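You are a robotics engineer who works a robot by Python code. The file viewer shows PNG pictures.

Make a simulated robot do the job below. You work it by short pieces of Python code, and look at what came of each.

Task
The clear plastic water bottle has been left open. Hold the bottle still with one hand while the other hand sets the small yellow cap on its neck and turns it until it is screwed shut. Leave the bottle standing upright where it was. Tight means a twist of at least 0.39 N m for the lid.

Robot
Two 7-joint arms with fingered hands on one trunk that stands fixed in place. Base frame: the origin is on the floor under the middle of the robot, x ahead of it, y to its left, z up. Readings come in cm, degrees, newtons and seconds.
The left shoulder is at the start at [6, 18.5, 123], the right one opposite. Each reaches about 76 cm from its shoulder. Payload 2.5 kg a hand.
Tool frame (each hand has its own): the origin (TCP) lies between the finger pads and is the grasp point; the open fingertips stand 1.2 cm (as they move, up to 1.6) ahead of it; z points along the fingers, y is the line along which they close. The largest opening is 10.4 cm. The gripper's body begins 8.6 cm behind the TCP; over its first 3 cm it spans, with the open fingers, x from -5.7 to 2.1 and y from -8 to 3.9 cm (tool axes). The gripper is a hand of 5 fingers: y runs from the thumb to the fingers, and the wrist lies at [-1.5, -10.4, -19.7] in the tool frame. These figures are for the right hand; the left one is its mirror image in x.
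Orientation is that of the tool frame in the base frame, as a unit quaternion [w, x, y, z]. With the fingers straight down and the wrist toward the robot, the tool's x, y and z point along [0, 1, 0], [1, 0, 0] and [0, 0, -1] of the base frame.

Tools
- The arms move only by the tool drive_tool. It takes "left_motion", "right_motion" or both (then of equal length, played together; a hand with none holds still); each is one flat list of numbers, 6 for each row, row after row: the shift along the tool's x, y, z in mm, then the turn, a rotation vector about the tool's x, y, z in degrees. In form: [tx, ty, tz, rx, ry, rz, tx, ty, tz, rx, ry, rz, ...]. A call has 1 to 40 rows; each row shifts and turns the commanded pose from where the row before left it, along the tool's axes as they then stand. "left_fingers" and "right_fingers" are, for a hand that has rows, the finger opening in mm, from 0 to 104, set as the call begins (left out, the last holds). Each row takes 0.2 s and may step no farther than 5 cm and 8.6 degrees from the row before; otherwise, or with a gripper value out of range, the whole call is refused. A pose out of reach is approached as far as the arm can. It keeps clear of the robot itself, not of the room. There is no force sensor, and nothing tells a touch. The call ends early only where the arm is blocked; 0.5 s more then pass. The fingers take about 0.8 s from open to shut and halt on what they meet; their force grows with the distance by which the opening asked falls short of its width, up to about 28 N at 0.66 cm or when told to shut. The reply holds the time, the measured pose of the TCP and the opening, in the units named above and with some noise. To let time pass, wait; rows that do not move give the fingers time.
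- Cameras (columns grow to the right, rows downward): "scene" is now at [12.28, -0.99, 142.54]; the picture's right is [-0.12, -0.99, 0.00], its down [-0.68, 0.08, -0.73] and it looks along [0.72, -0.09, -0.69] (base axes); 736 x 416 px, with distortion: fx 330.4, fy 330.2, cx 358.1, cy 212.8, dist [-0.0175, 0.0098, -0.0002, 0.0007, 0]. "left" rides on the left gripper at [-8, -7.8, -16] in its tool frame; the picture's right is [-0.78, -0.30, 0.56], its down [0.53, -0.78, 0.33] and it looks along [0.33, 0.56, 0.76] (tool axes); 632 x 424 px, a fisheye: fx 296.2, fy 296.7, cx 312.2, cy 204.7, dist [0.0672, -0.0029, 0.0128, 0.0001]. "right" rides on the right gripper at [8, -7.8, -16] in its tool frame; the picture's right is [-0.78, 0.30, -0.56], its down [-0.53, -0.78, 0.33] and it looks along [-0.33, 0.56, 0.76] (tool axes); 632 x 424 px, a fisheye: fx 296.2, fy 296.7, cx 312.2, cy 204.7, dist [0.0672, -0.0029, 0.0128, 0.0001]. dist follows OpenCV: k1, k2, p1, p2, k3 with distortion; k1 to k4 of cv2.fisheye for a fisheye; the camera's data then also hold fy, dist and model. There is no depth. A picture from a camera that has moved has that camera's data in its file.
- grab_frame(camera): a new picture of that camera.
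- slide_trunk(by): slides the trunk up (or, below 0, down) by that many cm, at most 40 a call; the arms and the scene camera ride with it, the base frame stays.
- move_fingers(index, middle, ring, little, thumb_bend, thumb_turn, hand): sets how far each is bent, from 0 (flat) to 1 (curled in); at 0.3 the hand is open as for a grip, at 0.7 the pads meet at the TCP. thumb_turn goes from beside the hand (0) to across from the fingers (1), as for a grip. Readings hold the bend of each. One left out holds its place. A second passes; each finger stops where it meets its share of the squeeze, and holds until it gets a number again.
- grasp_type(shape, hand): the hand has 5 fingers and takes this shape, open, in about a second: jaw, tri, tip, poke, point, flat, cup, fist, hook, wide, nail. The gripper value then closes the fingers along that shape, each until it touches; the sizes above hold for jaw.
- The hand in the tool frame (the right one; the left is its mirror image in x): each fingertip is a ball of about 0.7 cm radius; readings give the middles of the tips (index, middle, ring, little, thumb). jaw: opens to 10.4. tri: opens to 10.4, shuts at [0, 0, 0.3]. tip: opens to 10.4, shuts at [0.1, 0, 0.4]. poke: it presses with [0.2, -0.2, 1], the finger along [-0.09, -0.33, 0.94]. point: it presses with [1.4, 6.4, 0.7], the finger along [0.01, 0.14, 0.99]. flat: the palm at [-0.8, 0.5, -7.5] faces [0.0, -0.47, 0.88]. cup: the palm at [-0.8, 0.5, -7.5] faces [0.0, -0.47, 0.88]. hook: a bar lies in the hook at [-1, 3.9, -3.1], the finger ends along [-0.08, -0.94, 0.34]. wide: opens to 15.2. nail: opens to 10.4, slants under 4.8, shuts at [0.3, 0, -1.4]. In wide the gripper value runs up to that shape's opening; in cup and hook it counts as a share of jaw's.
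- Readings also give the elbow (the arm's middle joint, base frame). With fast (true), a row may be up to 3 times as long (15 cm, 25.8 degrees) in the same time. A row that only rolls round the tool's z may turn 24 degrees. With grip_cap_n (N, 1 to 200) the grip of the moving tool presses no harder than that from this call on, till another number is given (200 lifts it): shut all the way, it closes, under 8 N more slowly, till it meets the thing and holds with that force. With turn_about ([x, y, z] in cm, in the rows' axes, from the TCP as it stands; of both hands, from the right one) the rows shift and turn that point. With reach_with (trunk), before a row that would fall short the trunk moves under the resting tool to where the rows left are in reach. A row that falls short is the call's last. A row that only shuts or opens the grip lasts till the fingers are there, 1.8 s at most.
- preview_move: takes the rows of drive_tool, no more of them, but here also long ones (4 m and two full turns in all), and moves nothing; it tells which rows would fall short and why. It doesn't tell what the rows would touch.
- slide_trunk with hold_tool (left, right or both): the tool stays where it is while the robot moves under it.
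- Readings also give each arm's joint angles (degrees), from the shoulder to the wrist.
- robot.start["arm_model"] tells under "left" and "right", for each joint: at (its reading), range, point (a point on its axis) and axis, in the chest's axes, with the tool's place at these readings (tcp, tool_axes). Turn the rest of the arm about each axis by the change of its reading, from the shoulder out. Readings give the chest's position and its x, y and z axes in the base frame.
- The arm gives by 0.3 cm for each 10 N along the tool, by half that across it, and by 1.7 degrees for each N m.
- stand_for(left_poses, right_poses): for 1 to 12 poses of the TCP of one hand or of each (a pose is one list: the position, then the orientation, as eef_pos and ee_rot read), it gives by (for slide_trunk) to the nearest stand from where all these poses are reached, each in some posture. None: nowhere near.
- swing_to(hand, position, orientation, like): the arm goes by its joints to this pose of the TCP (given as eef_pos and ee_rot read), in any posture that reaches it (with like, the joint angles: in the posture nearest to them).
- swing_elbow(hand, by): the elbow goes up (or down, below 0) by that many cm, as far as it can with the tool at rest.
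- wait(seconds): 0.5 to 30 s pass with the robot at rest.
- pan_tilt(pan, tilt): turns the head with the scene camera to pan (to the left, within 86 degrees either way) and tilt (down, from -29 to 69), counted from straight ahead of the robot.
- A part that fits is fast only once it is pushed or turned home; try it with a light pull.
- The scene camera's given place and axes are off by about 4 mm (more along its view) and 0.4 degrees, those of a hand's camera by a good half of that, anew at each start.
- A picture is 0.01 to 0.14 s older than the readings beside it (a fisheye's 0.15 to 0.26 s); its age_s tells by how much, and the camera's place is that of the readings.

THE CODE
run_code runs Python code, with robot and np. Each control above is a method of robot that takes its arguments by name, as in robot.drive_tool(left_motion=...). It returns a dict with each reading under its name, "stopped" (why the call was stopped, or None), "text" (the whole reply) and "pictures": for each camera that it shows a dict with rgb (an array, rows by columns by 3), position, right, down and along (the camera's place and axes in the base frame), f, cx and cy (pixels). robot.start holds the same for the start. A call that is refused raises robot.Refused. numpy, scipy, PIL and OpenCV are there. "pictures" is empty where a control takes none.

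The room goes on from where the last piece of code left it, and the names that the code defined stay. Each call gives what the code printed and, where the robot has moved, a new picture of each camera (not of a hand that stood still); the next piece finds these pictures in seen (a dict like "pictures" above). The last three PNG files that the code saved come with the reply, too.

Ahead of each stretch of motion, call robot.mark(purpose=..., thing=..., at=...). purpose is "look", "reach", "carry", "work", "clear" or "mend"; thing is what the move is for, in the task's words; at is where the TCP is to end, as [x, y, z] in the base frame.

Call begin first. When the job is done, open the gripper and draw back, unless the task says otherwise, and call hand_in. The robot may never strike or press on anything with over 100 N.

Request:
begin()

```text
The code runs in /workdir/runs/start0.
clock: 0.0
left_eef_pos: [47.28, 4.42, 123.79]
left_ee_rot: [0.0, 0.707, 0.707, 0.0]
left_gripper_width: 10.37
left_shape: jaw
left_bend: [0.3, 0.3, 0.3, 0.3, 0.3, 0.97]
left_fingertips: [[-0.6, 5.76, 0.27], [1.16, 5.88, 0.43], [2.77, 5.96, -0.01], [4.23, 5.65, -1.88], [-0.01, -5.86, 0.22]]
left_joint angles: [102.9, 22.4, -62.1, 93.8, 67.9, -108.4, 62.3]
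left_elbow: [30.61, 27.16, 129.75]
right_eef_pos: [36.72, -31.19, 119.69]
right_ee_rot: [0.0, 0.707, 0.707, 0.0]
right_gripper_width: 10.35
right_shape: jaw
right_bend: [0.3, 0.3, 0.3, 0.3, 0.3, 0.97]
right_fingertips: [[0.65, 5.77, 0.24], [-1.16, 5.9, 0.41], [-2.79, 5.86, 0.07], [-4.28, 5.75, -1.84], [0.01, -5.91, 0.21]]
right_joint angles: [22.1, 101.9, 10.4, 120.7, -82.5, 80.0, -147.3]
right_elbow: [5.66, -45.07, 129.33]
trunk travel left (down, up): [-62.5, 31.5]
chest position: [-0.01, 0.06, 123.02]
chest axes: [[1.0, 0.0, 0.0], [0.0, 1.0, 0.0], [0.0, 0.0, 1.0]]
head pan, tilt: [-6.8, 43.4]
at 0 s; pictures: scene, right, left
```

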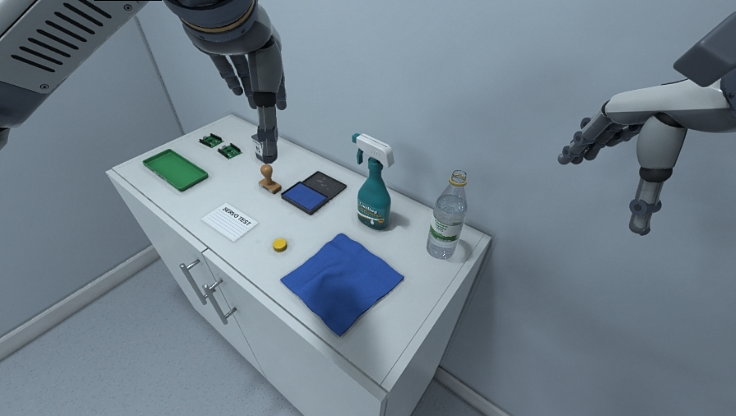

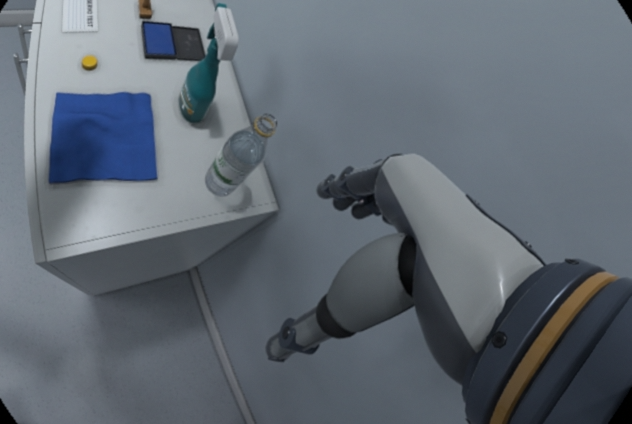

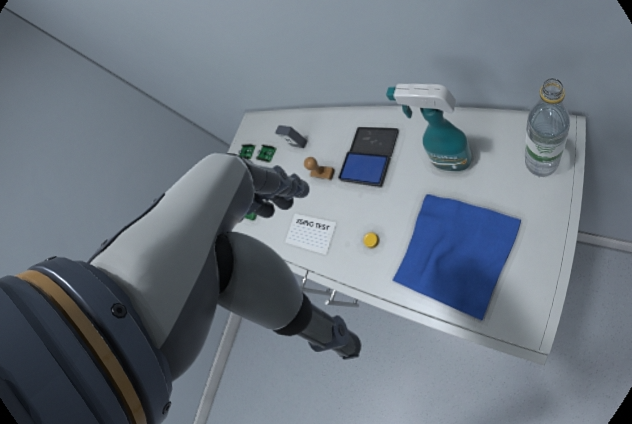

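```python
import cv2, json
from PIL import Image
S=robot.start
for k,v in S.items():
    if k=='pictures':
        for c,p in v.items():
            print(c,{a:(b if a!='rgb' else b.shape) for a,b in p.items()})
    else: print(k, v)
P0=S['pictures']
def crop(p,box,s,name):
    im=Image.fromarray(p['rgb']).crop(box); im=im.resize((im.width*s,im.height*s),Image.BICUBIC); im.save(name)
crop(P0['scene'],(250,110,510,350),4,'a.png')
crop(P0['left'],(340,60,600,340),4,'b.png')
crop(P0['right'],(40,0,300,240),4,'c.png')
```

```text
stopped None
text clock: 0.0
left_eef_pos: [47.28, 4.42, 123.79]
left_ee_rot: [0.0, 0.707, 0.707, 0.0]
left_gripper_width: 10.37
left_shape: jaw
left_bend: [0.3, 0.3, 0.3, 0.3, 0.3, 0.97]
left_fingertips: [[-0.6, 5.76, 0.27], [1.16, 5.88, 0.43], [2.77, 5.96, -0.01], [4.23, 5.65, -1.88], [-0.01, -5.86, 0.22]]
left_joint angles: [102.9, 22.4, -62.1, 93.8, 67.9, -108.4, 62.3]
left_elbow: [30.61, 27.16, 129.75]
right_eef_pos: [36.72, -31.19, 119.69]
right_ee_rot: [0.0, 0.707, 0.707, 0.0]
right_gripper_width: 10.35
right_shape: jaw
right_bend: [0.3, 0.3, 0.3, 0.3, 0.3, 0.97]
right_fingertips: [[0.65, 5.77, 0.24], [-1.16, 5.9, 0.41], [-2.79, 5.86, 0.07], [-4.28, 5.75, -1.84], [0.01, -5.91, 0.21]]
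right_joint angles: [22.1, 101.9, 10.4, 120.7, -82.5, 80.0, -147.3]
right_elbow: [5.66, -45.07, 129.33]
trunk travel left (down, up): [-62.5, 31.5]
chest position: [-0.01, 0.06, 123.02]
chest axes: [[1.0, 0.0, 0.0], [0.0, 1.0, 0.0], [0.0, 0.0, 1.0]]
head pan, tilt: [-6.8, 43.4]
clock 0.0
left_eef_pos [47.28, 4.42, 123.79]
left_ee_rot [0.0, 0.707, 0.707, 0.0]
left_gripper_width 10.37
left_shape jaw
left_bend [0.3, 0.3, 0.3, 0.3, 0.3, 0.97]
left_fingertips [[-0.6, 5.76, 0.27], [1.16, 5.88, 0.43], [2.77, 5.96, -0.01], [4.23, 5.65, -1.88], [-0.01, -5.86, 0.22]]
left_joint angles [102.9, 22.4, -62.1, 93.8, 67.9, -108.4, 62.3]
left_elbow [30.61, 27.16, 129.75]
right_eef_pos [36.72, -31.19, 119.69]
right_ee_rot [0.0, 0.707, 0.707, 0.0]
right_gripper_width 10.35
right_shape jaw
right_bend [0.3, 0.3, 0.3, 0.3, 0.3, 0.97]
right_fingertips [[0.65, 5.77, 0.24], [-1.16, 5.9, 0.41], [-2.79, 5.86, 0.07], [-4.28, 5.75, -1.84], [0.01, -5.91, 0.21]]
right_joint angles [22.1, 101.9, 10.4, 120.7, -82.5, 80.0, -147.3]
right_elbow [5.66, -45.07, 129.33]
trunk travel left (down, up) [-62.5, 31.5]
chest position [-0.01, 0.06, 123.02]
chest axes [[1.0, 0.0, 0.0], [0.0, 1.0, 0.0], [0.0, 0.0, 1.0]]
head pan, tilt [-6.8, 43.4]
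scene {'position': array([ 12.28,  -0.99, 142.54]), 'right': array([-0.1188, -0.9929,  0.    ]), 'down': array([-0.6827,  0.0817, -0.7261]), 'along': array([ 0.7209, -0.0862, -0.6876]), 'f': 330.4, 'cx': 358.1, 'cy': 212.8, 'fy': 330.2, 'dist': array([-0.0175,  0.0098, -0.0002,  0.0007,  0.    ]), 'model': 'radial', 'age_s': 0.032, 'rgb': (416, 736, 3)}
right {'position': array([ 28.86, -23.02, 135.54]), 'right': array([ 0.2953, -0.7756,  0.5579]), 'down': array([-0.778 , -0.5342, -0.3308]), 'along': array([ 0.5545, -0.3364, -0.7611]), 'f': 296.2, 'cx': 312.2, 'cy': 204.7, 'fy': 296.7, 'dist': array([ 0.0672, -0.0029,  0.0128,  0.0001]), 'model': 'fisheye', 'age_s': 0.233, 'rgb': (424, 632, 3)}
left {'position': array([ 39.51,  -3.54, 139.81]), 'right': array([-0.2943, -0.7768, -0.5567]), 'down': array([-0.7777,  0.5332, -0.3329]), 'along': array([ 0.5554,  0.335 , -0.7611]), 'f': 296.2, 'cx': 312.2, 'cy': 204.7, 'fy': 296.7, 'dist': array([ 0.0672, -0.0029,  0.0128,  0.0001]), 'model': 'fisheye', 'age_s': 0.221, 'rgb': (424, 632, 3)}
arm_model {'left': {'at': [102.88, 22.4, -62.05, 93.84, 67.89, -108.36, 62.34], 'range': [[-66.0, 170.0], [-23.0, 147.0], [-147.0, 147.0], [2.0, 144.0], [-164.0, 164.0], [-115.0, 115.0], [-172.0, 172.0]], 'point': [[6.0, 12.62, 0.0], [6.0, 18.5, 0.0], [13.3, 21.59, 1.67], [30.78, 27.15, 6.63], [33.97, 20.81, 11.41], [36.84, 5.95, 20.55], [40.15, 5.95, 16.16]], 'axis': [[0.0, -1.0, 0.0], [-0.2229, 0.0, 0.9748], [-0.9013, -0.381, -0.2061], [0.3709, -0.4333, -0.8214], [-0.1628, 0.8404, -0.5169], [-0.7074, -0.4646, -0.5327], [-0.6015, 0.0, 0.7988]], 'slides': [False, False, False, False, False, False, False], 'tcp': [47.28, 4.45, 0.82], 'tool_axes': [[-0.0003, 1.0, -0.0002], [1.0, 0.0003, -0.0003], [-0.0003, -0.0002, -1.0]]}, 'right': {'at': [22.07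, 101.89, 10.4, 120.74, -82.48, 80.04, -147.3], 'range': [[-66.0, 170.0], [-23.0, 147.0], [-147.0, 147.0], [2.0, 144.0], [-164.0, 164.0], [-115.0, 115.0], [-172.0, 172.0]], 'point': [[6.0, -12.62, 0.0], [6.0, -18.5, 0.0], [5.37, -26.43, 1.55], [5.6, -44.85, 6.22], [12.7, -42.06, 10.1], [26.25, -32.65, 16.47], [29.56, -32.65, 12.08]], 'axis': [[0.0, -1.0, 0.0], [-0.9267, 0.0, -0.3757], [-0.0774, -0.9785, 0.191], [-0.5289, 0.2027, 0.8241], [0.766, 0.5322, 0.3607], [-0.4315, 0.8415, -0.3252], [0.6018, 0.0, -0.7986]], 'slides': [False, False, False, False, False, False, False], 'tcp': [36.69, -31.15, -3.25], 'tool_axes': [[-0.0001, 1.0, 0.0], [1.0, 0.0001, 0.0], [0.0, 0.0, -1.0]]}}
at 0 s; pictures: a.png, b.png, c.png
```

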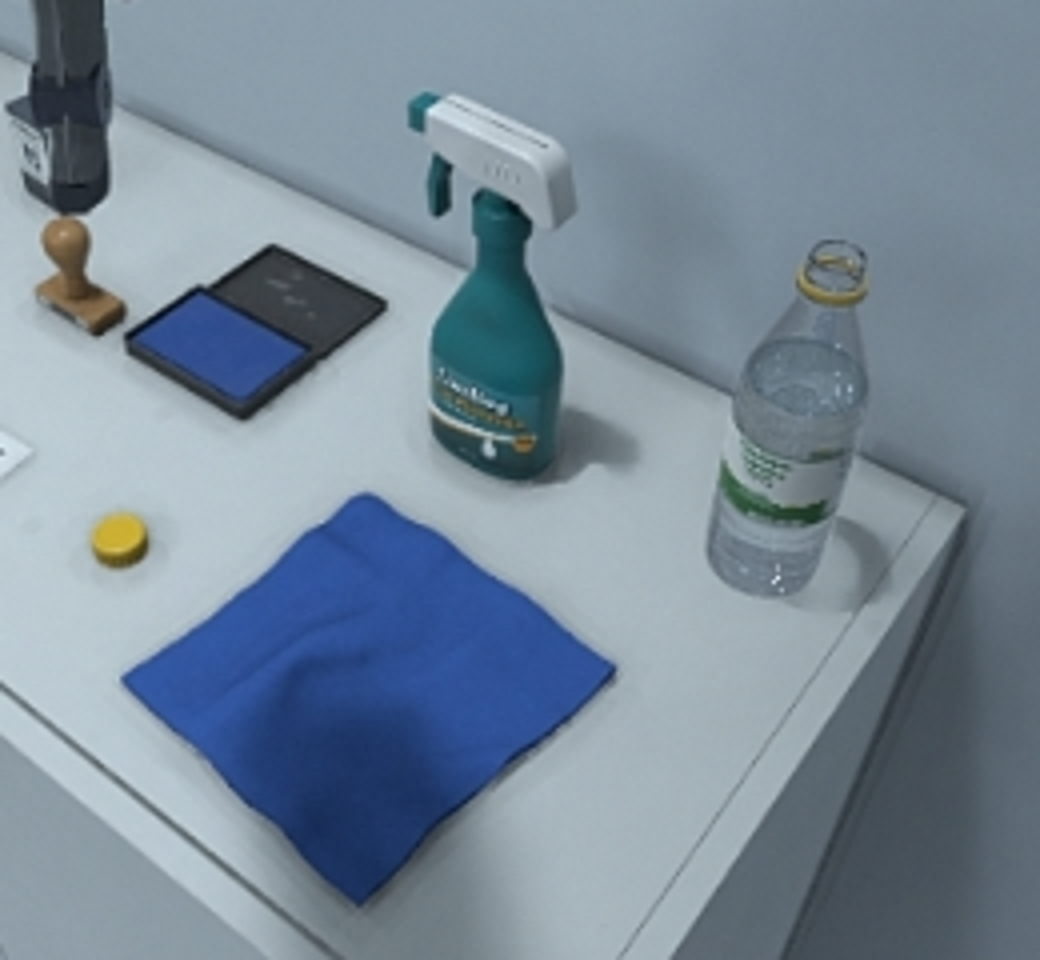

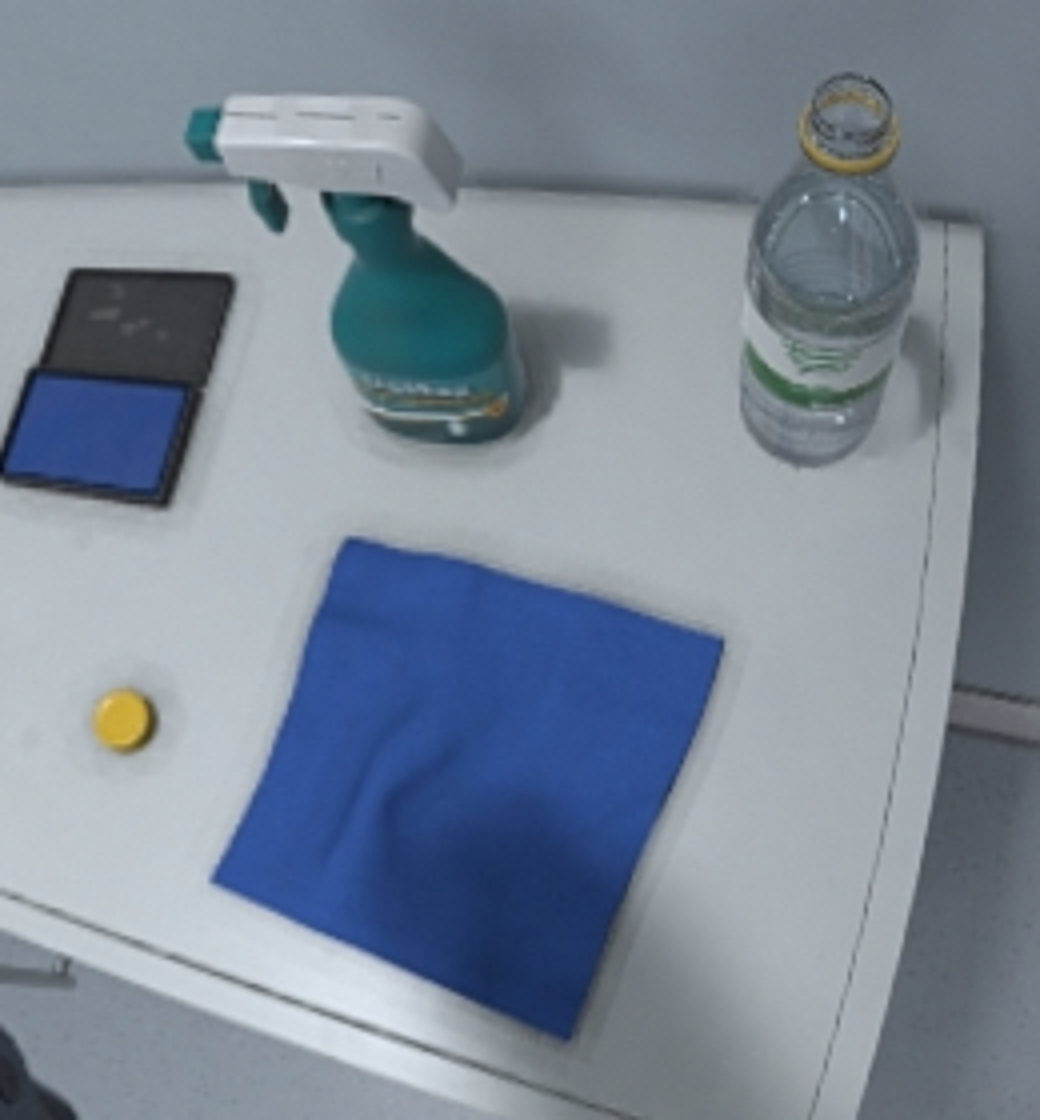

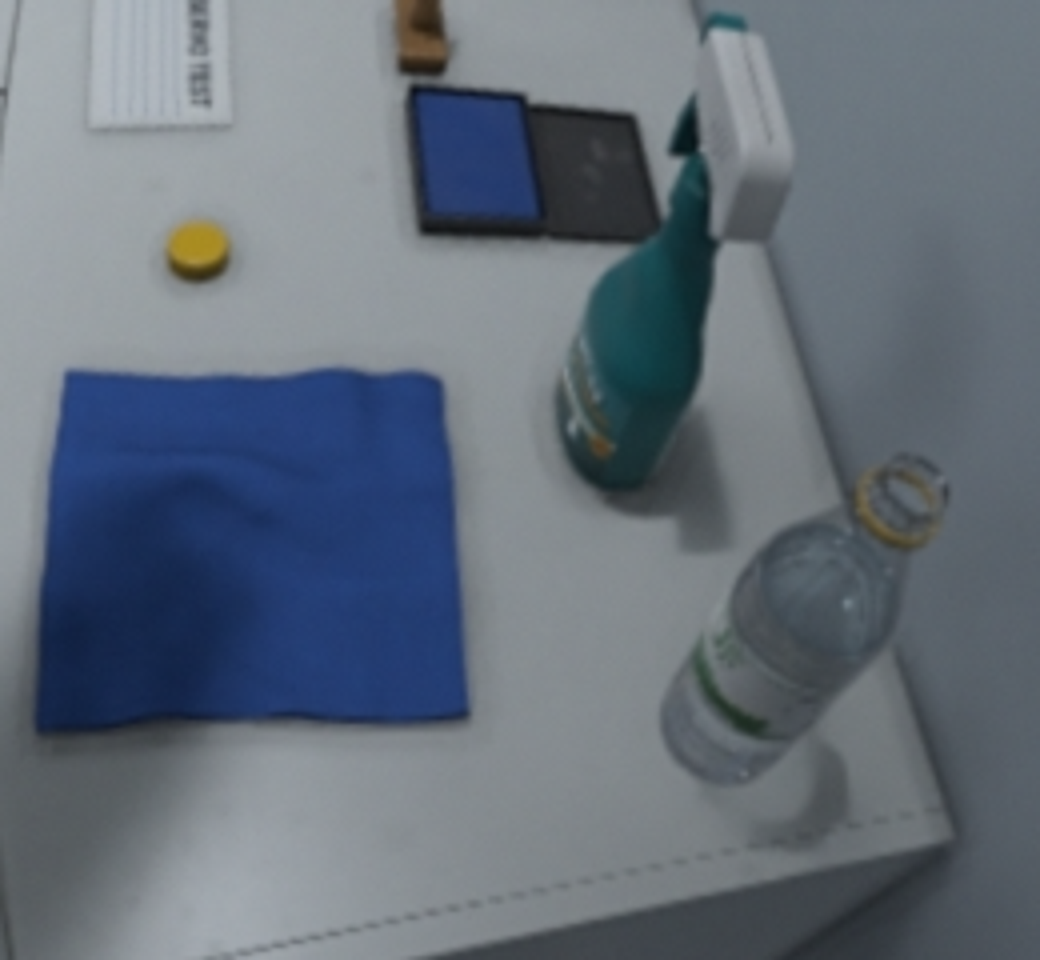

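```python
from scipy.spatial.transform import Rotation as Rot
from scipy.optimize import least_squares
np.set_printoptions(precision=2,suppress=True,linewidth=150)
def KM(p): return np.array([[p['f'],0,p['cx']],[0,p['fy'],p['cy']],[0,0,1.]])
def RM(p):
    R=np.array([p['right'],p['down'],p['along']],float).T
    u,s,vt=np.linalg.svd(R); return u@vt
def ray(p,uv):
    pt=np.array(uv,float).reshape(1,1,2)
    if p['model']=='fisheye': n=cv2.fisheye.undistortPoints(pt,KM(p),np.array(p['dist'],float))[0,0]
    else: n=cv2.undistortPoints(pt,KM(p),np.array(p['dist'],float))[0,0]
    d=RM(p)@np.array([n[0],n[1],1]); return np.array(p['position'],float),d/np.linalg.norm(d)
def proj(p,X):
    X=np.atleast_2d(np.array(X,float)); c=(X-np.array(p['position']))@RM(p)
    if p['model']=='fisheye':
        r=np.hypot(c[:,0],c[:,1]); th=np.arctan2(r,c[:,2]); k=p['dist']
        td=th*(1+k[0]*th**2+k[1]*th**4+k[2]*th**6+k[3]*th**8); s=td/np.maximum(r,1e-9)
        return np.c_[p['f']*c[:,0]*s+p['cx'],p['fy']*c[:,1]*s+p['cy']]
    return cv2.projectPoints(c.reshape(-1,1,3),np.zeros(3),np.zeros(3),KM(p),np.array(p['dist'],float))[0][:,0]
def tri(obs):
    A=np.zeros((3,3));b=np.zeros(3);rs=[]
    for p,uv in obs:
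        o,d=ray(p,uv);M=np.eye(3)-np.outer(d,d);A+=M;b+=M@o;rs.append((o,M))
    X=np.linalg.solve(A,b); return X,np.array([np.linalg.norm(M@(X-o)) for o,M in rs])
def onz(p,uv,z):
    o,d=ray(p,uv); return o+d*(z-o[2])/d[2]
def c2(x,y,box,s): return (box[0]+(x+.5)/s-.5, box[1]+(y+.5)/s-.5)
bs,bl,br=(250,110),(340,60),(40,0)
pts={'captop':[(119,535),(123,718),(198,244)],
'mouth':[(837,260),(851,103),(917,481)],
'ring':[(833,281),(850,135),(899,505)],
'clothNE':[(616,668),(724,640),(468,715)],
'clothSW':[(123,680),(213,880),(67,372)],
'clothSE':[(361,905),(570,1040),(38,730)],
'cornerBR':[(965,510),(982,226),(953,836)],
'nozzle':[(420,108),(200,130),(725,20)],
'inkSE':[(243,418),(167,505),(420,233)],
}
for k,v in pts.items():
    X,e=tri([(P0['scene'],c2(*v[0],bs,4)),(P0['left'],c2(*v[1],bl,4)),(P0['right'],c2(*v[2],br,4))]); print(k,X,e)
print(tri([(P0['scene'],(387,391)),(P0['left'],(549,355)),(P0['right'],(37,263))]))
```

```text
captop [63.49 10.83 85.81] [0.26 0.05 0.3 ]
mouth [ 58.61 -25.41 105.65] [0.26 0.07 0.2 ]
ring [ 58.41 -25.37 104.42] [0.36 0.17 0.29]
clothNE [ 51.44 -15.35  85.29] [0.35 0.1  0.42]
clothSW [54.03 10.29 85.08] [0.22 0.09 0.3 ]
clothSE [40.11 -1.06 85.44] [0.26 0.12 0.35]
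cornerBR [ 60.54 -38.49  84.67] [0.3  0.1  0.39]
nozzle [ 73.36  -7.62 106.28] [0.15 0.07 0.09]
inkSE [73.16  3.75 84.89] [0.36 0.09 0.45]
(array([29.57, -7.77, 86.41]), array([0.37, 0.66, 0.99]))
at 0 s; pictures: none, as the robot has not moved
```

```python
def topview(p,z,x0,x1,y0,y1,res,name=None):
    xs=np.arange(x1,x0,-res); ys=np.arange(y1,y0,-res)
    X,Y=np.meshgrid(xs,ys,indexing='ij'); W=np.c_[X.ravel(),Y.ravel(),np.full(X.size,z)]
    uv=proj(p,W).astype(np.float32).reshape(X.shape+(2,))
    im=cv2.remap(p['rgb'],uv[...,0],uv[...,1],cv2.INTER_CUBIC)
    im=np.ascontiguousarray(im)
    st=10 if x1-x0>30 else 1
    for x in range(int(np.ceil(x0/st))*st,int(x1)+1,st):
        r=int((x1-x)/res); cv2.line(im,(0,r),(im.shape[1],r),(255,255,0),1); cv2.putText(im,str(x),(2,r-2),0,.4,(255,0,0),1)
    for y in range(int(np.ceil(y0/st))*st,int(y1)+1,st):
        c=int((y1-y)/res); cv2.line(im,(c,0),(c,im.shape[0]),(255,255,0),1); cv2.putText(im,str(y),(c+2,12),0,.4,(255,0,0),1)
    if name: Image.fromarray(im).save(name)
    return im
topview(P0['scene'],84.8,20,120,-50,70,.12,'a.png');topview(P0['left'],84.8,20,120,-50,70,.12,'b.png')
for uv in [(232,114),(106,172),(387,391),(491,237)]: print(onz(P0['scene'],uv,84.8))
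```

```text
[131.76  32.2   84.8 ]
[99.03 63.57 84.8 ]
[30.46 -7.88 84.8 ]
[ 60.82 -38.42  84.8 ]
at 0 s; pictures: a.png, b.png
```

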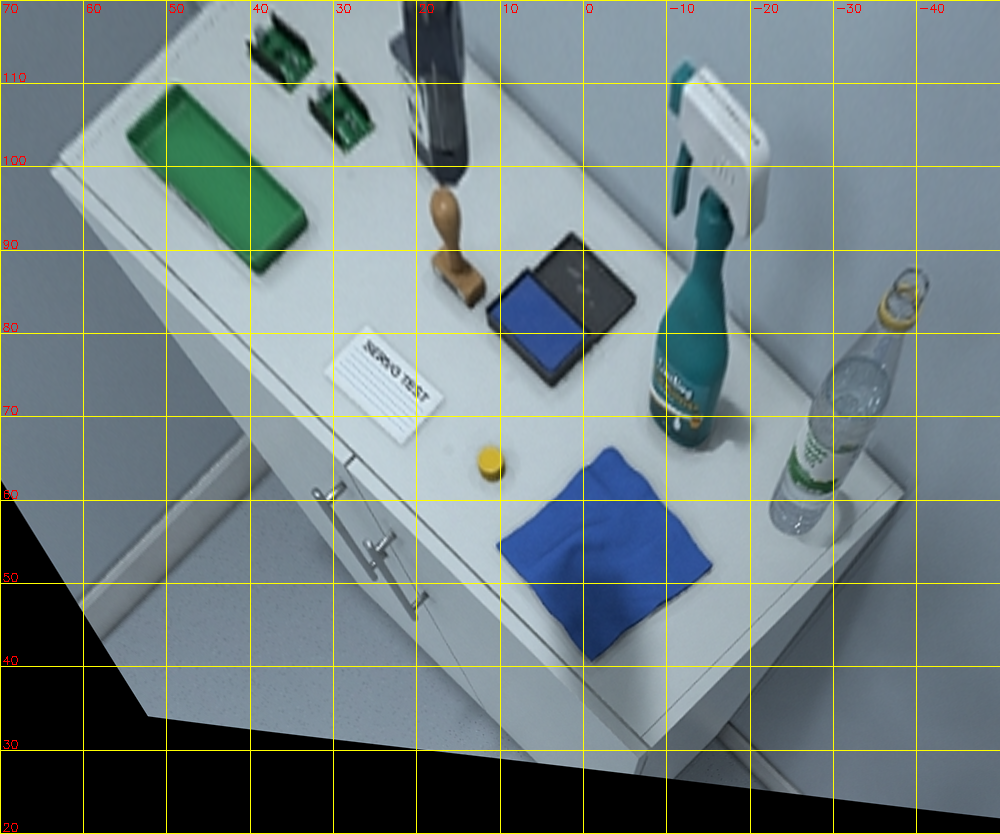

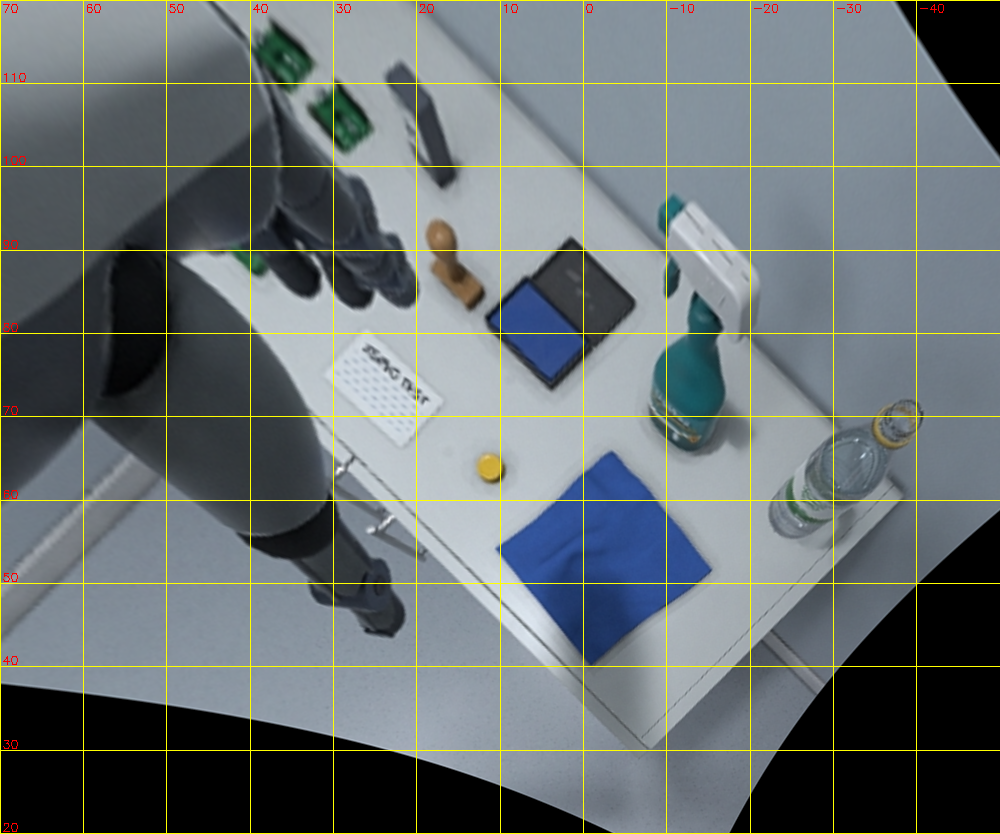

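```python
AM=S['arm_model']
def fk(h,q,cz=123.02,full=False):
    m=AM[h]; R=np.eye(3); t=np.zeros(3); pts=[]
    for i in range(7):
        p=np.array(m['point'][i]); a=np.array(m['axis'][i]); a=a/np.linalg.norm(a)
        pts.append(R@p+t+[0,0,cz])
        Ri=Rot.from_rotvec(a*np.radians(q[i]-m['at'][i])).as_matrix()
        t=t+R@(p-Ri@p); R=R@Ri
    pos=R@np.array(m['tcp'])+t+[0,0,cz]; Rt=R@np.array(m['tool_axes']).T
    return (pos,Rt,pts) if full else (pos,Rt)
def ik(h,pos,R,q0,cz,w=0.003):
    lo,hi=np.array(AM[h]['range']).T
    q0=np.clip(q0,lo+1e-3,hi-1e-3)
    def f(q):
        p,Rt=fk(h,q,cz); return np.r_[p-pos,np.degrees(Rot.from_matrix(R.T@Rt).as_rotvec())*.3,w*(q-q0)]
    r=least_squares(f,q0,bounds=(lo,hi)); e=f(r.x)
    return r.x,np.linalg.norm(e[:3]),np.linalg.norm(e[3:6])/.3
def Rz(a): return Rot.from_euler('z',a,degrees=True).as_matrix()
def Rx(a): return Rot.from_euler('x',a,degrees=True).as_matrix()
def Ry(a): return Rot.from_euler('y',a,degrees=True).as_matrix()
RD=np.array([[0,1,0],[1,0,0],[0,0,-1.]])
def down(az,tilt=0): return Rz(az)@RD@Rx(-tilt)   # tool y toward azimuth az; tilt>0 lowers the wrist toward the robot
def side(psi,pitch=0): return Rz(psi)@Ry(pitch)@np.array([[0,0,-1.],[0,1,0],[1,0,0]]).T
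def quat(R):
    q=Rot.from_matrix(R).as_quat(); return [q[3],q[0],q[1],q[2]]
def Rq(q): return Rot.from_quat([q[1],q[2],q[3],q[0]]).as_matrix()
print(down(0,10)@np.array([-1.5,-10.4,-19.7]), side(0))
cap=np.array([63.5,10.8,86.4]); bot=np.array([58.5,-25.4])
qR=np.array(S['right_joint angles']); qL=np.array(S['left_joint angles'])
for tilt in [0,2,3,4,5,6,8]:
  for az in [19]:
    q,e,er=ik('right',cap,down(az,tilt),qR,106.3)
    w=cap+down(az,tilt)@np.array([-1.5,-10.4,-19.7])
    print(tilt,az,q,round(e,2),round(er,2),np.linalg.norm(w-[6,-18.5,106.3]), robot.stand_for(right_poses=[list(cap)+quat(down(az,tilt))]))
for cz in [108,112,116]:
    q=qR.copy()
    for az in range(60,-100,-20):
        q,e,er=ik('right',np.r_[bot,106.3],down(az),q,cz); print(cz,az,q,round(e,2),round(er,2),fk('right',q,cz,1)[2][3])
    for psi in [-50,-60,-70]:
        q,e,er=ik('left',np.r_[bot,94.5],side(psi),np.array([60,0,-40,40,40,-10,0.]),cz); print('L',cz,psi,q,round(e,2),round(er,2),fk('left',q,cz,1)[2][3])
for uv in [(198,272),(250,420),(190,272),(238,420)]: X=onz(P0['right'],uv,8); print(X,X[0]-X[1])
```

```text
[-13.66  -1.5   17.59] [[ 0.  0.  1.]
 [ 0.  1.  0.]
 [-1.  0.  0.]]
0 19 [ -66.    147.     56.96   99.28 -124.93   21.62 -101.74] 14.94 23.87 54.02763136932367 {'stopped': None, 'text': 'by: None', 'by': None, 'pictures': {}}
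2 19 [ -66.    147.     56.71   99.58 -128.01   21.42  -99.24] 14.87 22.92 53.35582413005796 {'stopped': None, 'text': 'by: None', 'by': None, 'pictures': {}}
3 19 [ -66.    147.     56.58   99.73 -129.58   21.34  -97.96] 14.83 22.46 53.02609357398064 {'stopped': None, 'text': 'by: None', 'by': None, 'pictures': {}}
4 19 [ -66.    147.     56.46   99.87 -131.16   21.27  -96.68] 14.8 22.01 52.70071751546123 {'stopped': None, 'text': 'by: None', 'by': None, 'pictures': {}}
5 19 [ -66.    147.     56.33  100.02 -132.75   21.21  -95.37] 14.76 21.56 52.379877130926864 {'stopped': None, 'text': 'by: None', 'by': None, 'pictures': {}}
6 19 [ -66.    147.     56.19  100.17 -134.36   21.16  -94.05] 14.73 21.13 52.06375489894268 {'stopped': None, 'text': 'by: None', 'by': None, 'pictures': {}}
8 19 [ -66.    147.     55.92  100.46 -137.61   21.11  -91.38] 14.67 20.28 51.446400386267875 {'stopped': None, 'text': 'by: None', 'by': None, 'pictures': {}}
108 60 [ -56.35  126.23   72.58   91.1   -89.95   55.37 -172.  ] 4.54 36.04 [ 20.9  -39.15 117.19]
108 40 [ -66.    128.63   87.63   80.37  -89.37   66.61 -172.  ] 2.81 20.49 [ 22.86 -38.35 115.41]
108 20 [ -66.    133.57   87.96   68.52  -86.66   71.62 -172.  ] 0.83 5.57 [ 24.36 -36.68 116.09]
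108 0 [ -63.85  137.11   84.61   66.52  -92.31   75.13 -155.7 ] 0.0 0.0 [ 25.06 -35.42 117.14]
108 -20 [ -61.54  140.97   80.38   68.33 -100.27   81.2  -131.91] 0.0 0.0 [ 25.7  -33.97 118.29]
108 -40 [ -66.    147.     87.12   64.   -111.22   94.18 -114.31] 0.03 0.11 [ 27.73 -31.53 117.56]
108 -60 [ -66.    147.     86.12   67.03 -113.59  100.82  -94.79] 1.27 5.46 [ 27.74 -31.53 117.52]
108 -80 [ -66.    147.     85.55   67.56 -112.49  106.75  -77.1 ] 2.64 11.27 [ 27.75 -31.53 117.51]
L 108 -50 [ 54.17 -23.   -71.31  48.63 134.06  52.8   -0.11] 0.02 0.07 [25.92  6.2  94.41]
L 108 -60 [ 41.72 -23.   -47.35  55.39 122.93  30.35 -18.09] 0.0 0.04 [23.17  6.59 90.79]
L 108 -70 [ 48.47 -14.42 -56.26  56.8  137.83  22.5  -16.77] 0.01 0.05 [26.   10.16 91.77]
112 60 [ -50.5   127.26   56.44   94.76  -89.96   43.58 -172.  ] 4.12 34.66 [ 20.34 -38.98 122.39]
112 40 [ -66.    127.2    80.24   83.51  -89.11   59.9  -172.  ] 2.53 19.39 [ 22.49 -38.82 118.96]
112 20 [ -66.    131.59   80.01   72.17  -83.89   64.47 -172.  ] 0.63 4.46 [ 23.86 -37.39 119.57]
112 0 [ -63.59  134.44   76.44   72.47  -90.92   67.65 -152.02] 0.0 0.0 [ 24.39 -36.42 120.6 ]
112 -20 [ -61.22  138.79   72.39   74.19  -99.07   74.46 -126.94] 0.0 0.0 [ 25.2  -34.86 121.85]
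112 -40 [ -60.75  145.81   69.44   69.83 -101.77   83.86 -107.35] 0.0 0.0 [ 26.75 -32.12 122.81]
112 -60 [ -66.    147.     77.95   69.   -109.46   95.95  -90.32] 0.91 3.96 [ 27.84 -31.57 121.26]
112 -80 [ -66.    147.     77.76   69.22 -107.88  101.9   -72.95] 2.28 9.85 [ 27.84 -31.57 121.25]
L 112 -50 [ 57.91 -23.   -86.96  41.83 140.48  54.31  13.68] 0.24 0.73 [26.45  6.11 99.3 ]
L 112 -60 [ 41.49 -23.   -50.44  47.27 109.7   28.85  -0.89] 0.0 0.03 [23.02  6.53 94.68]
L 112 -70 [ 39.84 -21.49 -40.46  48.79 110.91  11.26  -9.44] 0.01 0.08 [22.96  7.4  94.06]
116 60 [ -45.4   131.01   39.7    97.21  -89.99   29.41 -172.  ] 3.73 33.03 [ 20.38 -38.04 128.02]
116 40 [ -66.    126.54   72.66   85.8   -89.26   52.7  -172.  ] 2.3 18.37 [ 22.33 -39.06 122.61]
116 20 [ -66.    130.5    72.08   75.01  -81.75   56.91 -172.  ] 0.49 3.65 [ 23.6  -37.8  123.15]
116 0 [ -63.2   133.19   68.11   76.74  -90.41   59.89 -148.59] 0.0 0.01 [ 24.04 -36.92 124.27]
116 -20 [ -60.88  138.02   64.25   78.4   -98.82   67.37 -122.12] 0.0 0.01 [ 25.01 -35.22 125.59]
116 -40 [ -60.75  145.27   61.77   74.19 -100.47   77.37 -102.08] 0.0 0.0 [ 26.7  -32.44 126.51]
116 -60 [ -66.    147.     69.89   71.61 -106.21   90.15  -85.62] 0.76 3.3 [ 27.91 -31.63 124.99]
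116 -80 [ -66.    147.     70.06   71.44 -104.04   96.15  -68.78] 2.12 9.21 [ 27.9  -31.63 125.  ]
L 116 -50 [ 54.58 -23.   -88.93  37.26 135.77  50.94  19.54] 0.89 2.57 [ 25.63   6.11 102.08]
L 116 -60 [ 46.49 -23.   -64.84  34.79 105.09  33.35  21.9 ] 0.02 0.06 [ 24.1    6.28 100.  ]
L 116 -70 [ 41.11 -23.   -41.63  36.86  64.71  13.18  38.69] 0.0 0.02 [23.13  6.73 98.66]
[ 58.46 -40.75   8.  ] 99.20860841600756
[  8.85 -87.9    8.  ] 96.75026765007112
[ 56.75 -37.71   8.  ] 94.45607702682014
[  7.37 -82.57   8.  ] 89.94260893062159
at 0 s; pictures: scene
```

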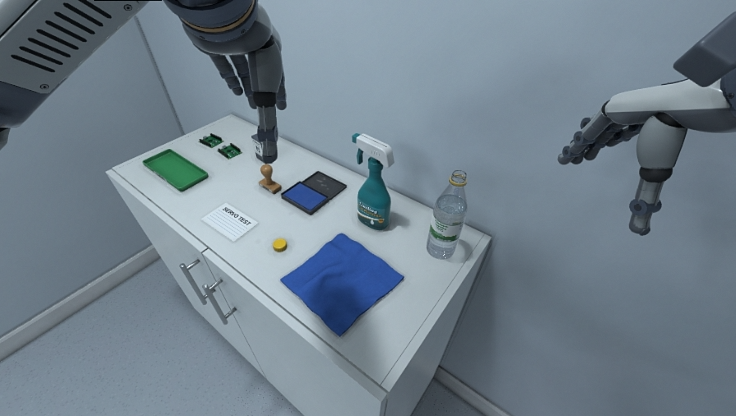

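```python
def sf(h,poses):
    r=robot.stand_for(**{h+'_poses':[list(map(float,p))+list(map(float,quat(R))) for p,R in poses]}); return r['by']
print('right cap')
for tilt in [5,8,10,12,15,20,25,30,40]:
    print(tilt,[ (az,sf('right',[(cap,down(az,tilt))])) for az in [0,10,20,30,40,55]])
print('left cap', [(az,sf('left',[(cap,down(az))])) for az in [-60,-40,-20,0,20,40]])
print('left side')
for psi in [-30,-45,-60,-70,-80,-90]:
    print(psi,[(pt,sf('left',[(np.r_[bot,94.5],side(psi,pt))])) for pt in [0,15,30]])
print('right top',[(az,sf('right',[(np.r_[bot,106.3],down(az))])) for az in range(60,-121,-20)])
for tilt in [15,20,25,30,40,50]:
    print('left top',tilt,[(az,sf('left',[(np.r_[bot,106.3],down(az,tilt))])) for az in range(0,-81,-20)])
```

```text
right cap
5 [(0, None), (10, None), (20, None), (30, None), (40, None), (55, None)]
8 [(0, None), (10, None), (20, None), (30, None), (40, None), (55, None)]
10 [(0, None), (10, None), (20, None), (30, None), (40, None), (55, None)]
12 [(0, None), (10, None), (20, None), (30, None), (40, None), (55, None)]
15 [(0, None), (10, None), (20, -10.0), (30, None), (40, None), (55, None)]
20 [(0, -20.0), (10, -20.0), (20, -20.0), (30, -10.0), (40, -20.0), (55, None)]
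25 [(0, -20.0), (10, -20.0), (20, -20.0), (30, -20.0), (40, -20.0), (55, None)]
30 [(0, -20.0), (10, -20.0), (20, -20.0), (30, -20.0), (40, -20.0), (55, -20.0)]
40 [(0, -20.0), (10, -20.0), (20, -20.0), (30, -30.0), (40, -30.0), (55, -30.0)]
left cap [(-60, None), (-40, None), (-20, -10.0), (0, -10.0), (20, -10.0), (40, -20.0)]
left side
-30 [(0, None), (15, None), (30, None)]
-45 [(0, -30.0), (15, -20.0), (30, None)]
-60 [(0, -30.0), (15, -20.0), (30, -20.0)]
-70 [(0, -30.0), (15, -20.0), (30, -20.0)]
-80 [(0, -30.0), (15, -20.0), (30, -20.0)]
-90 [(0, -30.0), (15, -20.0), (30, -20.0)]
right top [(60, None), (40, 0.0), (20, 0.0), (0, 0.0), (-20, 0.0), (-40, 0.0), (-60, 0.0), (-80, 0.0), (-100, None), (-120, None)]
left top 15 [(0, None), (-20, None), (-40, None), (-60, None), (-80, None)]
left top 20 [(0, None), (-20, None), (-40, None), (-60, None), (-80, None)]
left top 25 [(0, None), (-20, None), (-40, None), (-60, None), (-80, None)]
left top 30 [(0, None), (-20, None), (-40, 0.0), (-60, None), (-80, None)]
left top 40 [(0, None), (-20, -10.0), (-40, -10.0), (-60, -10.0), (-80, None)]
left top 50 [(0, None), (-20, -10.0), (-40, -10.0), (-60, -10.0), (-80, None)]
at 0 s; pictures: scene
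```

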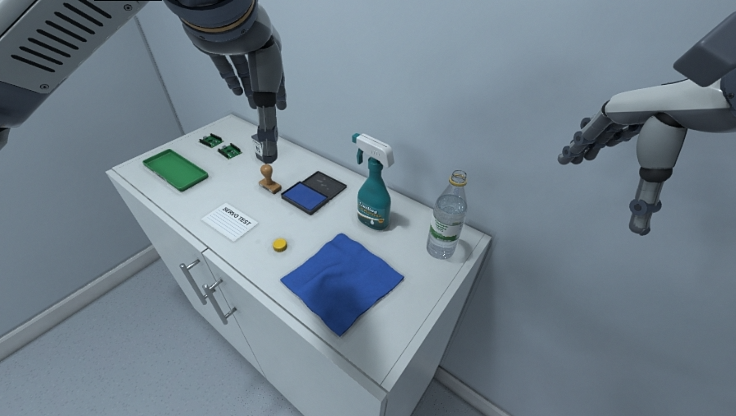

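```python
from scipy.spatial.transform import Slerp
def rows_from(start,poses):
    p0,R0=start; out=[]
    for p,R in poses:
        t=R0.T@(np.array(p)-p0)*10; rv=np.degrees(Rot.from_matrix(R0.T@R).as_rotvec())
        out+=list(map(float,np.r_[t,rv])); p0,R0=np.array(p,float),R
    return out
def seg(a,b,n):
    sl=Slerp([0,1],Rot.from_matrix([a[1],b[1]]))
    return [(np.array(a[0])+(np.array(b[0])-np.array(a[0]))*s, sl(s).as_matrix()) for s in np.arange(1,n+1)/n]
cmd={h:(np.array(S[h+'_eef_pos']),RD.astype(float)) for h in ['left','right']}
def pv(h,poses,dz=0,start=None):
    ps=[(np.array(p)+[0,0,dz],R) for p,R in poses]
    try:
        r=robot.preview_move(**{h+'_motion':rows_from(start or cmd[h],ps)}); return r
    except robot.Refused as e: return {'text':'REFUSED '+str(e)}
r=pv('right',[(cap+[-3,-2,8],down(19,5)),(cap,down(19,5))],dz=17); print({k:v for k,v in r.items()})
r=pv('left',[(np.r_[bot,94.5]+[-5,12,0],side(-68)),(np.r_[bot,94.5],side(-68))],dz=17); print(r['text'])
```

```text
{'stopped': None, 'text': 'right hand would fall short: row 1, 2 (row 1: joint 1, 2 at its end (1 is at the shoulder); short by 16.6 cm and 7.0 degrees; the last pose is in reach with the trunk moved by 5.0 cm; with reach_with the robot looks for a place from which the rows are in reach)\nright fingertips at the last pose, as now bent (base frame): [[68.8, 13.3, 103.7], [69.4, 11.7, 103.6], [69.9, 10.1, 104.0], [70.1, 8.6, 105.9], [57.9, 8.9, 102.8]]', 'right hand would fall short': 'row 1, 2 (row 1: joint 1, 2 at its end (1 is at the shoulder); short by 16.6 cm and 7.0 degrees; the last pose is in reach with the trunk moved by 5.0 cm; with reach_with the robot looks for a place from which the rows are in reach)', 'right fingertips at the last pose, as now bent (base frame)':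 [[68.8, 13.3, 103.7], [69.4, 11.7, 103.6], [69.9, 10.1, 104.0], [70.1, 8.6, 105.9], [57.9, 8.9, 102.8]], 'pictures': {}}
every row is in reach
left fingertips at the last pose, as now bent (base frame): [[64.0, -23.5, 112.1], [64.1, -23.5, 110.4], [64.1, -23.1, 108.7], [63.1, -21.5, 107.2], [53.1, -27.8, 111.5]]
at 0 s; pictures: scene
```

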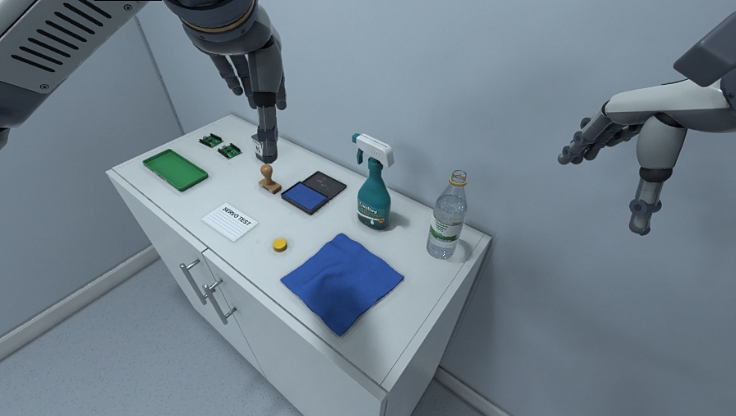

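```python
for cz in [106,109,112,115]:
  dz=123-cz
  for tilt in [0,3,5,8,12]:
    r=pv('right',[(np.array([46,-20,cz-22.]),down(5,5)),(cap+[-5,-3,4],down(19,tilt)),(cap,down(19,tilt))],dz=dz); print(cz,tilt,r['text'].split('\n')[0][:330])
for tilt in [3,5,8,12]:
    q,e,er=ik('right',cap,down(19,tilt),np.array([80,-10,60,30,-80,50,-120.]),108); print(q,e,er,fk('right',q,108,1)[2][3])
```

```text
106 0 right hand would fall short: row 2, 3 (row 2: joint 1, 2 at its end (1 is at the shoulder); short by 16.8 cm and 8.0 degrees; no clear posture reaches the last pose from here; it does with the tool turned by [5.0, -14.0, 0.0] degrees about the base axes; with reach_with the robot looks for a place from which the rows are in reac
106 3 right hand would fall short: row 2, 3 (row 2: joint 1, 2 at its end (1 is at the shoulder); short by 16.5 cm and 7.0 degrees; the last pose is in reach with the trunk moved by 5.0 cm; with reach_with the robot looks for a place from which the rows are in reach)
106 5 right hand would fall short: row 2, 3 (row 2: joint 1, 2 at its end (1 is at the shoulder); short by 16.2 cm and 7.0 degrees; the last pose is in reach with the trunk moved by 5.0 cm; with reach_with the robot looks for a place from which the rows are in reach)
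106 8 right hand would fall short: row 2, 3 (row 2: joint 1, 2 at its end (1 is at the shoulder); short by 16.0 cm and 7.0 degrees; the last pose is in reach with the trunk moved by 5.0 cm; with reach_with the robot looks for a place from which the rows are in reach)
106 12 right hand would fall short: row 2, 3 (row 2: joint 1, 2 at its end (1 is at the shoulder); short by 15.7 cm and 8.0 degrees; the last pose is in reach with the trunk moved by 5.0 cm; with reach_with the robot looks for a place from which the rows are in reach)
109 0 right hand would fall short: row 2, 3 (row 2: joint 1, 2 at its end (1 is at the shoulder); short by 17.1 cm and 8.0 degrees; no clear posture reaches the last pose from here; it does with the tool turned by [27.0, -13.0, 0.0] degrees about the base axes; with reach_with the robot looks for a place from which the rows are in rea
109 3 right hand would fall short: row 2, 3 (row 2: joint 1, 2 at its end (1 is at the shoulder); short by 16.8 cm and 8.0 degrees; no clear posture reaches the last pose from here; it does with the tool turned by [5.0, -14.0, 0.0] degrees about the base axes; with reach_with the robot looks for a place from which the rows are in reac
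109 5 right hand would fall short: row 2, 3 (row 2: joint 1, 2 at its end (1 is at the shoulder); short by 16.6 cm and 7.0 degrees; another posture of the arm reaches the last pose; with reach_with the robot looks for a place from which the rows are in reach)
109 8 right hand would fall short: row 2, 3 (row 2: joint 1, 2 at its end (1 is at the shoulder); short by 16.4 cm and 7.0 degrees; another posture of the arm reaches the last pose; with reach_with the robot looks for a place from which the rows are in reach)
109 12 right hand would fall short: row 2, 3 (row 2: joint 1, 2 at its end (1 is at the shoulder); short by 16.1 cm and 8.0 degrees; another posture of the arm reaches the last pose; with reach_with the robot looks for a place from which the rows are in reach)
112 0 right hand would fall short: row 2, 3 (row 2: joint 1, 2 at its end (1 is at the shoulder); short by 17.5 cm and 8.0 degrees; no clear posture reaches the last pose from here; it does with the tool turned by [27.0, -13.0, 0.0] degrees about the base axes; with reach_with the robot looks for a place from which the rows are in rea
112 3 right hand would fall short: row 2, 3 (row 2: joint 1, 2 at its end (1 is at the shoulder); short by 17.4 cm and 8.0 degrees; another posture of the arm reaches the last pose; with reach_with the robot looks for a place from which the rows are in reach)
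112 5 right hand would fall short: row 2, 3 (row 2: joint 1, 2 at its end (1 is at the shoulder); short by 17.2 cm and 8.0 degrees; another posture of the arm reaches the last pose; with reach_with the robot looks for a place from which the rows are in reach)
112 8 right hand would fall short: row 2, 3 (row 2: joint 1, 2 at its end (1 is at the shoulder); short by 17.1 cm and 8.0 degrees; another posture of the arm reaches the last pose; with reach_with the robot looks for a place from which the rows are in reach)
112 12 right hand would fall short: row 2, 3 (row 2: joint 1, 2 at its end (1 is at the shoulder); short by 16.8 cm and 9.0 degrees; another posture of the arm reaches the last pose; with reach_with the robot looks for a place from which the rows are in reach)
115 0 right hand would fall short: row 2, 3 (row 2: joint 1, 2 at its end (1 is at the shoulder); short by 18.3 cm and 8.0 degrees; no clear posture reaches the last pose from here; it does with the tool turned by [10.0, -28.0, 0.0] degrees about the base axes; with reach_with the robot looks for a place from which the rows are in rea
115 3 right hand would fall short: row 2, 3 (row 2: joint 1, 2 at its end (1 is at the shoulder); short by 18.1 cm and 8.0 degrees; the last pose is in reach with the trunk moved by -5.0 cm; with reach_with the robot looks for a place from which the rows are in reach)
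115 5 right hand would fall short: row 2, 3 (row 2: joint 1, 2 at its end (1 is at the shoulder); short by 18.0 cm and 8.0 degrees; another posture of the arm reaches the last pose; with reach_with the robot looks for a place from which the rows are in reach)
115 8 right hand would fall short: row 2, 3 (row 2: joint 1, 2 at its end (1 is at the shoulder); short by 17.8 cm and 8.0 degrees; another posture of the arm reaches the last pose; with reach_with the robot looks for a place from which the rows are in reach)
115 12 right hand would fall short: row 2, 3 (row 2: joint 1, 2 at its end (1 is at the shoulder); short by 17.6 cm and 9.0 degrees; another posture of the arm reaches the last pose; with reach_with the robot looks for a place from which the rows are in reach)
[ 77.59 -23.   -27.46  19.17  13.29 -57.08  13.93] 0.04848540267511743 0.19028016801904196 [ 30.3   -7.1  104.46]
[ 71.9  -23.   -20.51  28.16   4.15 -59.66  12.95] 0.011346173640181105 0.05419408604378714 [ 29.95  -7.3  102.14]
[ 65.84 -23.   -17.61  37.4   -1.32 -60.74  11.91] 0.007015601630966258 0.033934529918503875 [29.24 -7.39 99.66]
[ 59.75 -23.   -16.48  45.98  -5.21 -59.98  10.87] 0.006176287774658477 0.028373045300756992 [28.24 -7.43 97.24]
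at 0 s; pictures: scene
```

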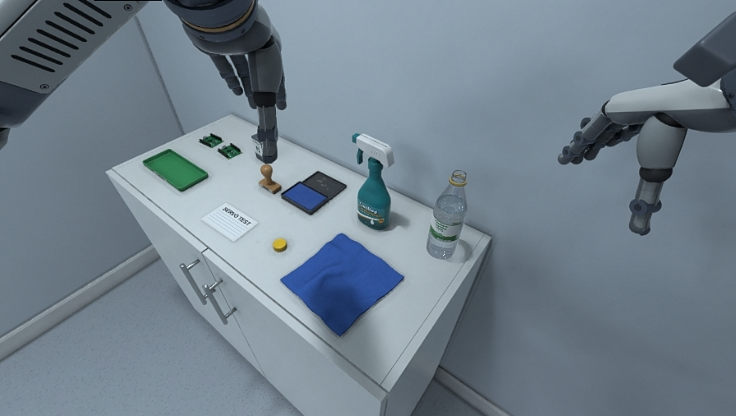

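```python
rng=np.random.default_rng(0)
def enum(h,pos,R,cz,n=40):
    lo,hi=np.array(AM[h]['range']).T; out=[]
    for i in range(n):
        q0=rng.uniform(lo,hi); q0[0]=rng.uniform(30,150); q0[1]=rng.uniform(-20,70)
        q,e,er=ik(h,pos,R,q0,cz,w=1e-4)
        if e<.05 and er<.2: out.append(q)
    out.sort(key=lambda q:(q[5]>0,q[2])); return out
for name,pos,R in [('cap5',cap,down(19,5)),('top0',np.r_[bot,106.3],down(0)),('top45',np.r_[bot,106.3],down(45)),('top-70',np.r_[bot,106.3],down(-70))]:
    print(name)
    o=enum('right',pos,R,111.5)
    for q in o[::max(1,len(o)//14)]: print('  ',q.round(0),fk('right',q,111.5,1)[2][3])
```

```text
cap5
   [  93.  -21. -147.   24.  128.  -33.   27.] [ 30.86  -7.78 111.15]
   [  89.  -18. -124.   24.  102.  -38.   30.] [ 31.23  -8.75 110.14]
   [  88.  -17. -116.   23.   93.  -40.   30.] [ 31.29  -9.   109.69]
   [ 84. -16. -99.  23.  75. -43.  30.] [ 31.31  -9.33 108.61]
   [ 80. -16. -79.  23.  56. -47.  27.] [ 31.13  -9.3  107.37]
   [ 78. -16. -70.  23.  47. -49.  26.] [ 30.97  -9.14 106.79]
   [ 75. -18. -56.  23.  35. -51.  23.] [ 30.68  -8.77 106.07]
   [ 72. -20. -40.  23.  20. -53.  19.] [ 30.25  -8.11 105.38]
   [ 70. -23. -23.  23.   5. -54.  14.] [ 29.73  -7.23 104.95]
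   [ 70. -23. -23.  23.   5. -54.  14.] [ 29.73  -7.23 104.95]
   [  93.  -21. -147.   24.  -52.   33. -153.] [ 30.86  -7.78 111.15]
   [  91.  -19. -132.   24.  -70.   36. -151.] [ 31.13  -8.47 110.53]
   [  88.  -17. -117.   24.  -87.   40. -149.] [ 31.29  -8.99 109.73]
   [  79.  -16.  -75.   24. -129.   48. -154.] [ 31.06  -9.25 107.07]
top0
   [ 138.   34. -146.   72.  121.  -48.   21.] [ 22.65 -32.56 127.57]
   [ 116.   45. -101.   72.   88.  -69.   28.] [ 24.53 -36.35 119.94]
   [ 94.  43. -64.  72.  67. -85.  24.] [ 26.77 -35.72 113.8 ]
   [ 93.  43. -61.  72.  66. -86.  24.] [ 26.94 -35.56 113.4 ]
   [ 80.  34. -35.  72.  47. -97.  16.] [ 28.95 -32.68 109.24]
   [  75.   23.  -15.   72.   29. -105.    6.] [ 30.61 -28.73 106.73]
   [  73.   14.   -1.   72.   13. -108.   -3.] [ 31.66 -25.03 105.83]
   [  74.    7.    8.   72.    1. -109.  -11.] [ 32.23 -22.17 105.85]
   [  74.    3.   14.   72.   -6. -109.  -15.] [ 32.47 -20.46 106.13]
   [ 94. -21.  64.  72. -57. -91. -43.] [ 31.68 -10.37 114.24]
   [ 99. -23.  72.  72. -64. -87. -45.] [ 31.21  -9.7  115.99]
   [ 139.   33. -147.   72.  -58.   48. -159.] [ 22.62 -32.39 127.75]
   [ 125.   43. -118.   72.  -82.   62. -153.] [ 23.72 -35.66 122.67]
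   [ 121.   44. -111.   72.  -86.   65. -153.] [ 24.04 -36.03 121.52]
   [ 102.   45.  -78.   72. -105.   79. -154.] [ 25.84 -36.33 116.14]
   [  85.   39.  -46.   72. -124.   92. -160.] [ 28.03 -34.24 111.02]
   [ 76.  -2.  22.  72. 164. 108. 159.] [ 32.67 -18.25 106.82]
   [ 99. -23.  72.  72. 116.  87. 135.] [ 31.21  -9.7  115.98]
   [130. -18. 127.  72.  74.  57. 132.] [ 26.91 -11.69 127.3 ]
top45
   [ 115.   38. -110.   43.  131.  -73.  -43.] [ 26.72 -33.51 120.37]
   [101.  38. -73.  43. 102. -84. -38.] [ 27.94 -33.59 116.38]
   [  86.   23.  -12.   43.   48. -103.  -43.] [ 31.05 -28.79 111.59]
   [  87.   10.   24.   43.    9. -110.  -56.] [ 32.53 -23.87 112.06]
   [-56. 147.  43.  43. 155. -68. -50.] [ 26.31 -32.07 123.19]
   [112.  -3. 101.  43. -75. -94. -80.] [ 31.3  -18.99 121.13]
   [117.  -1. 116.  43. -90. -88. -81.] [ 30.48 -19.69 123.02]
   [ 126.   30. -147.   43.  -15.   67.  126.] [ 26.3  -31.21 124.13]
   [ 94.  35. -51.  43. -96.  90. 143.] [ 28.93 -32.63 114.25]
   [ 92.   3.  45.  43. 164. 109. 115.] [ 32.83 -21.28 113.84]
   [112.  -3. 102.  43. 104.  94. 100.] [ 31.23 -19.03 121.31]
   [117.  -1. 116.  43.  91.  88.  99.] [ 30.49 -19.67 122.99]
   [119.  -0. 123.  43.  84.  86.  99.] [ 30.1  -20.15 123.74]
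   [122.   2. 132.  43.  74.  82. 100.] [ 29.5  -21.03 124.72]
top-70
   [ 110.   21.  -99.   50.   67. -104.   90.] [ 30.32 -26.54 120.27]
   [  97.   19.  -64.   50.   35. -115.   81.] [ 31.78 -25.81 115.37]
   [  97.   19.  -64.   50.   35. -115.   81.] [ 31.78 -25.81 115.37]
   [  83.   -1.   -4.   50.  -35. -115.   52.] [ 33.02 -17.73 109.98]
   [  82.   -3.   -0.   50.  -39. -114.   50.] [ 33.   -17.07 109.96]
   [  85.  -13.   24.   50.  -65. -105.   43.] [ 32.51 -13.04 110.87]
   [ 90. -20.  44.  50. -84. -97.  41.] [ 31.81 -10.41 112.74]
   [ 121.  -23.  126.   50. -156.  -70.   56.] [ 28.41  -9.44 123.7 ]
   [ 127.   11. -147.   50.  -69.   84.  -90.] [ 28.26 -22.58 126.37]
   [ 126.   13. -141.   50.  -75.   87.  -89.] [ 28.49 -23.43 125.75]
   [ 123.   16. -131.   50.  -84.   91.  -88.] [ 28.85 -24.49 124.73]
   [ 106.   22.  -88.   50. -122.  108.  -92.] [ 30.77 -26.63 118.81]
   [  97.   20.  -65.   50. -145.  115.  -99.] [ 31.77 -25.83 115.39]
   [  83.   -9.   13.   50.  126.  110. -134.] [ 32.8  -14.83 110.23]
at 0 s; pictures: none, as the robot has not moved
```

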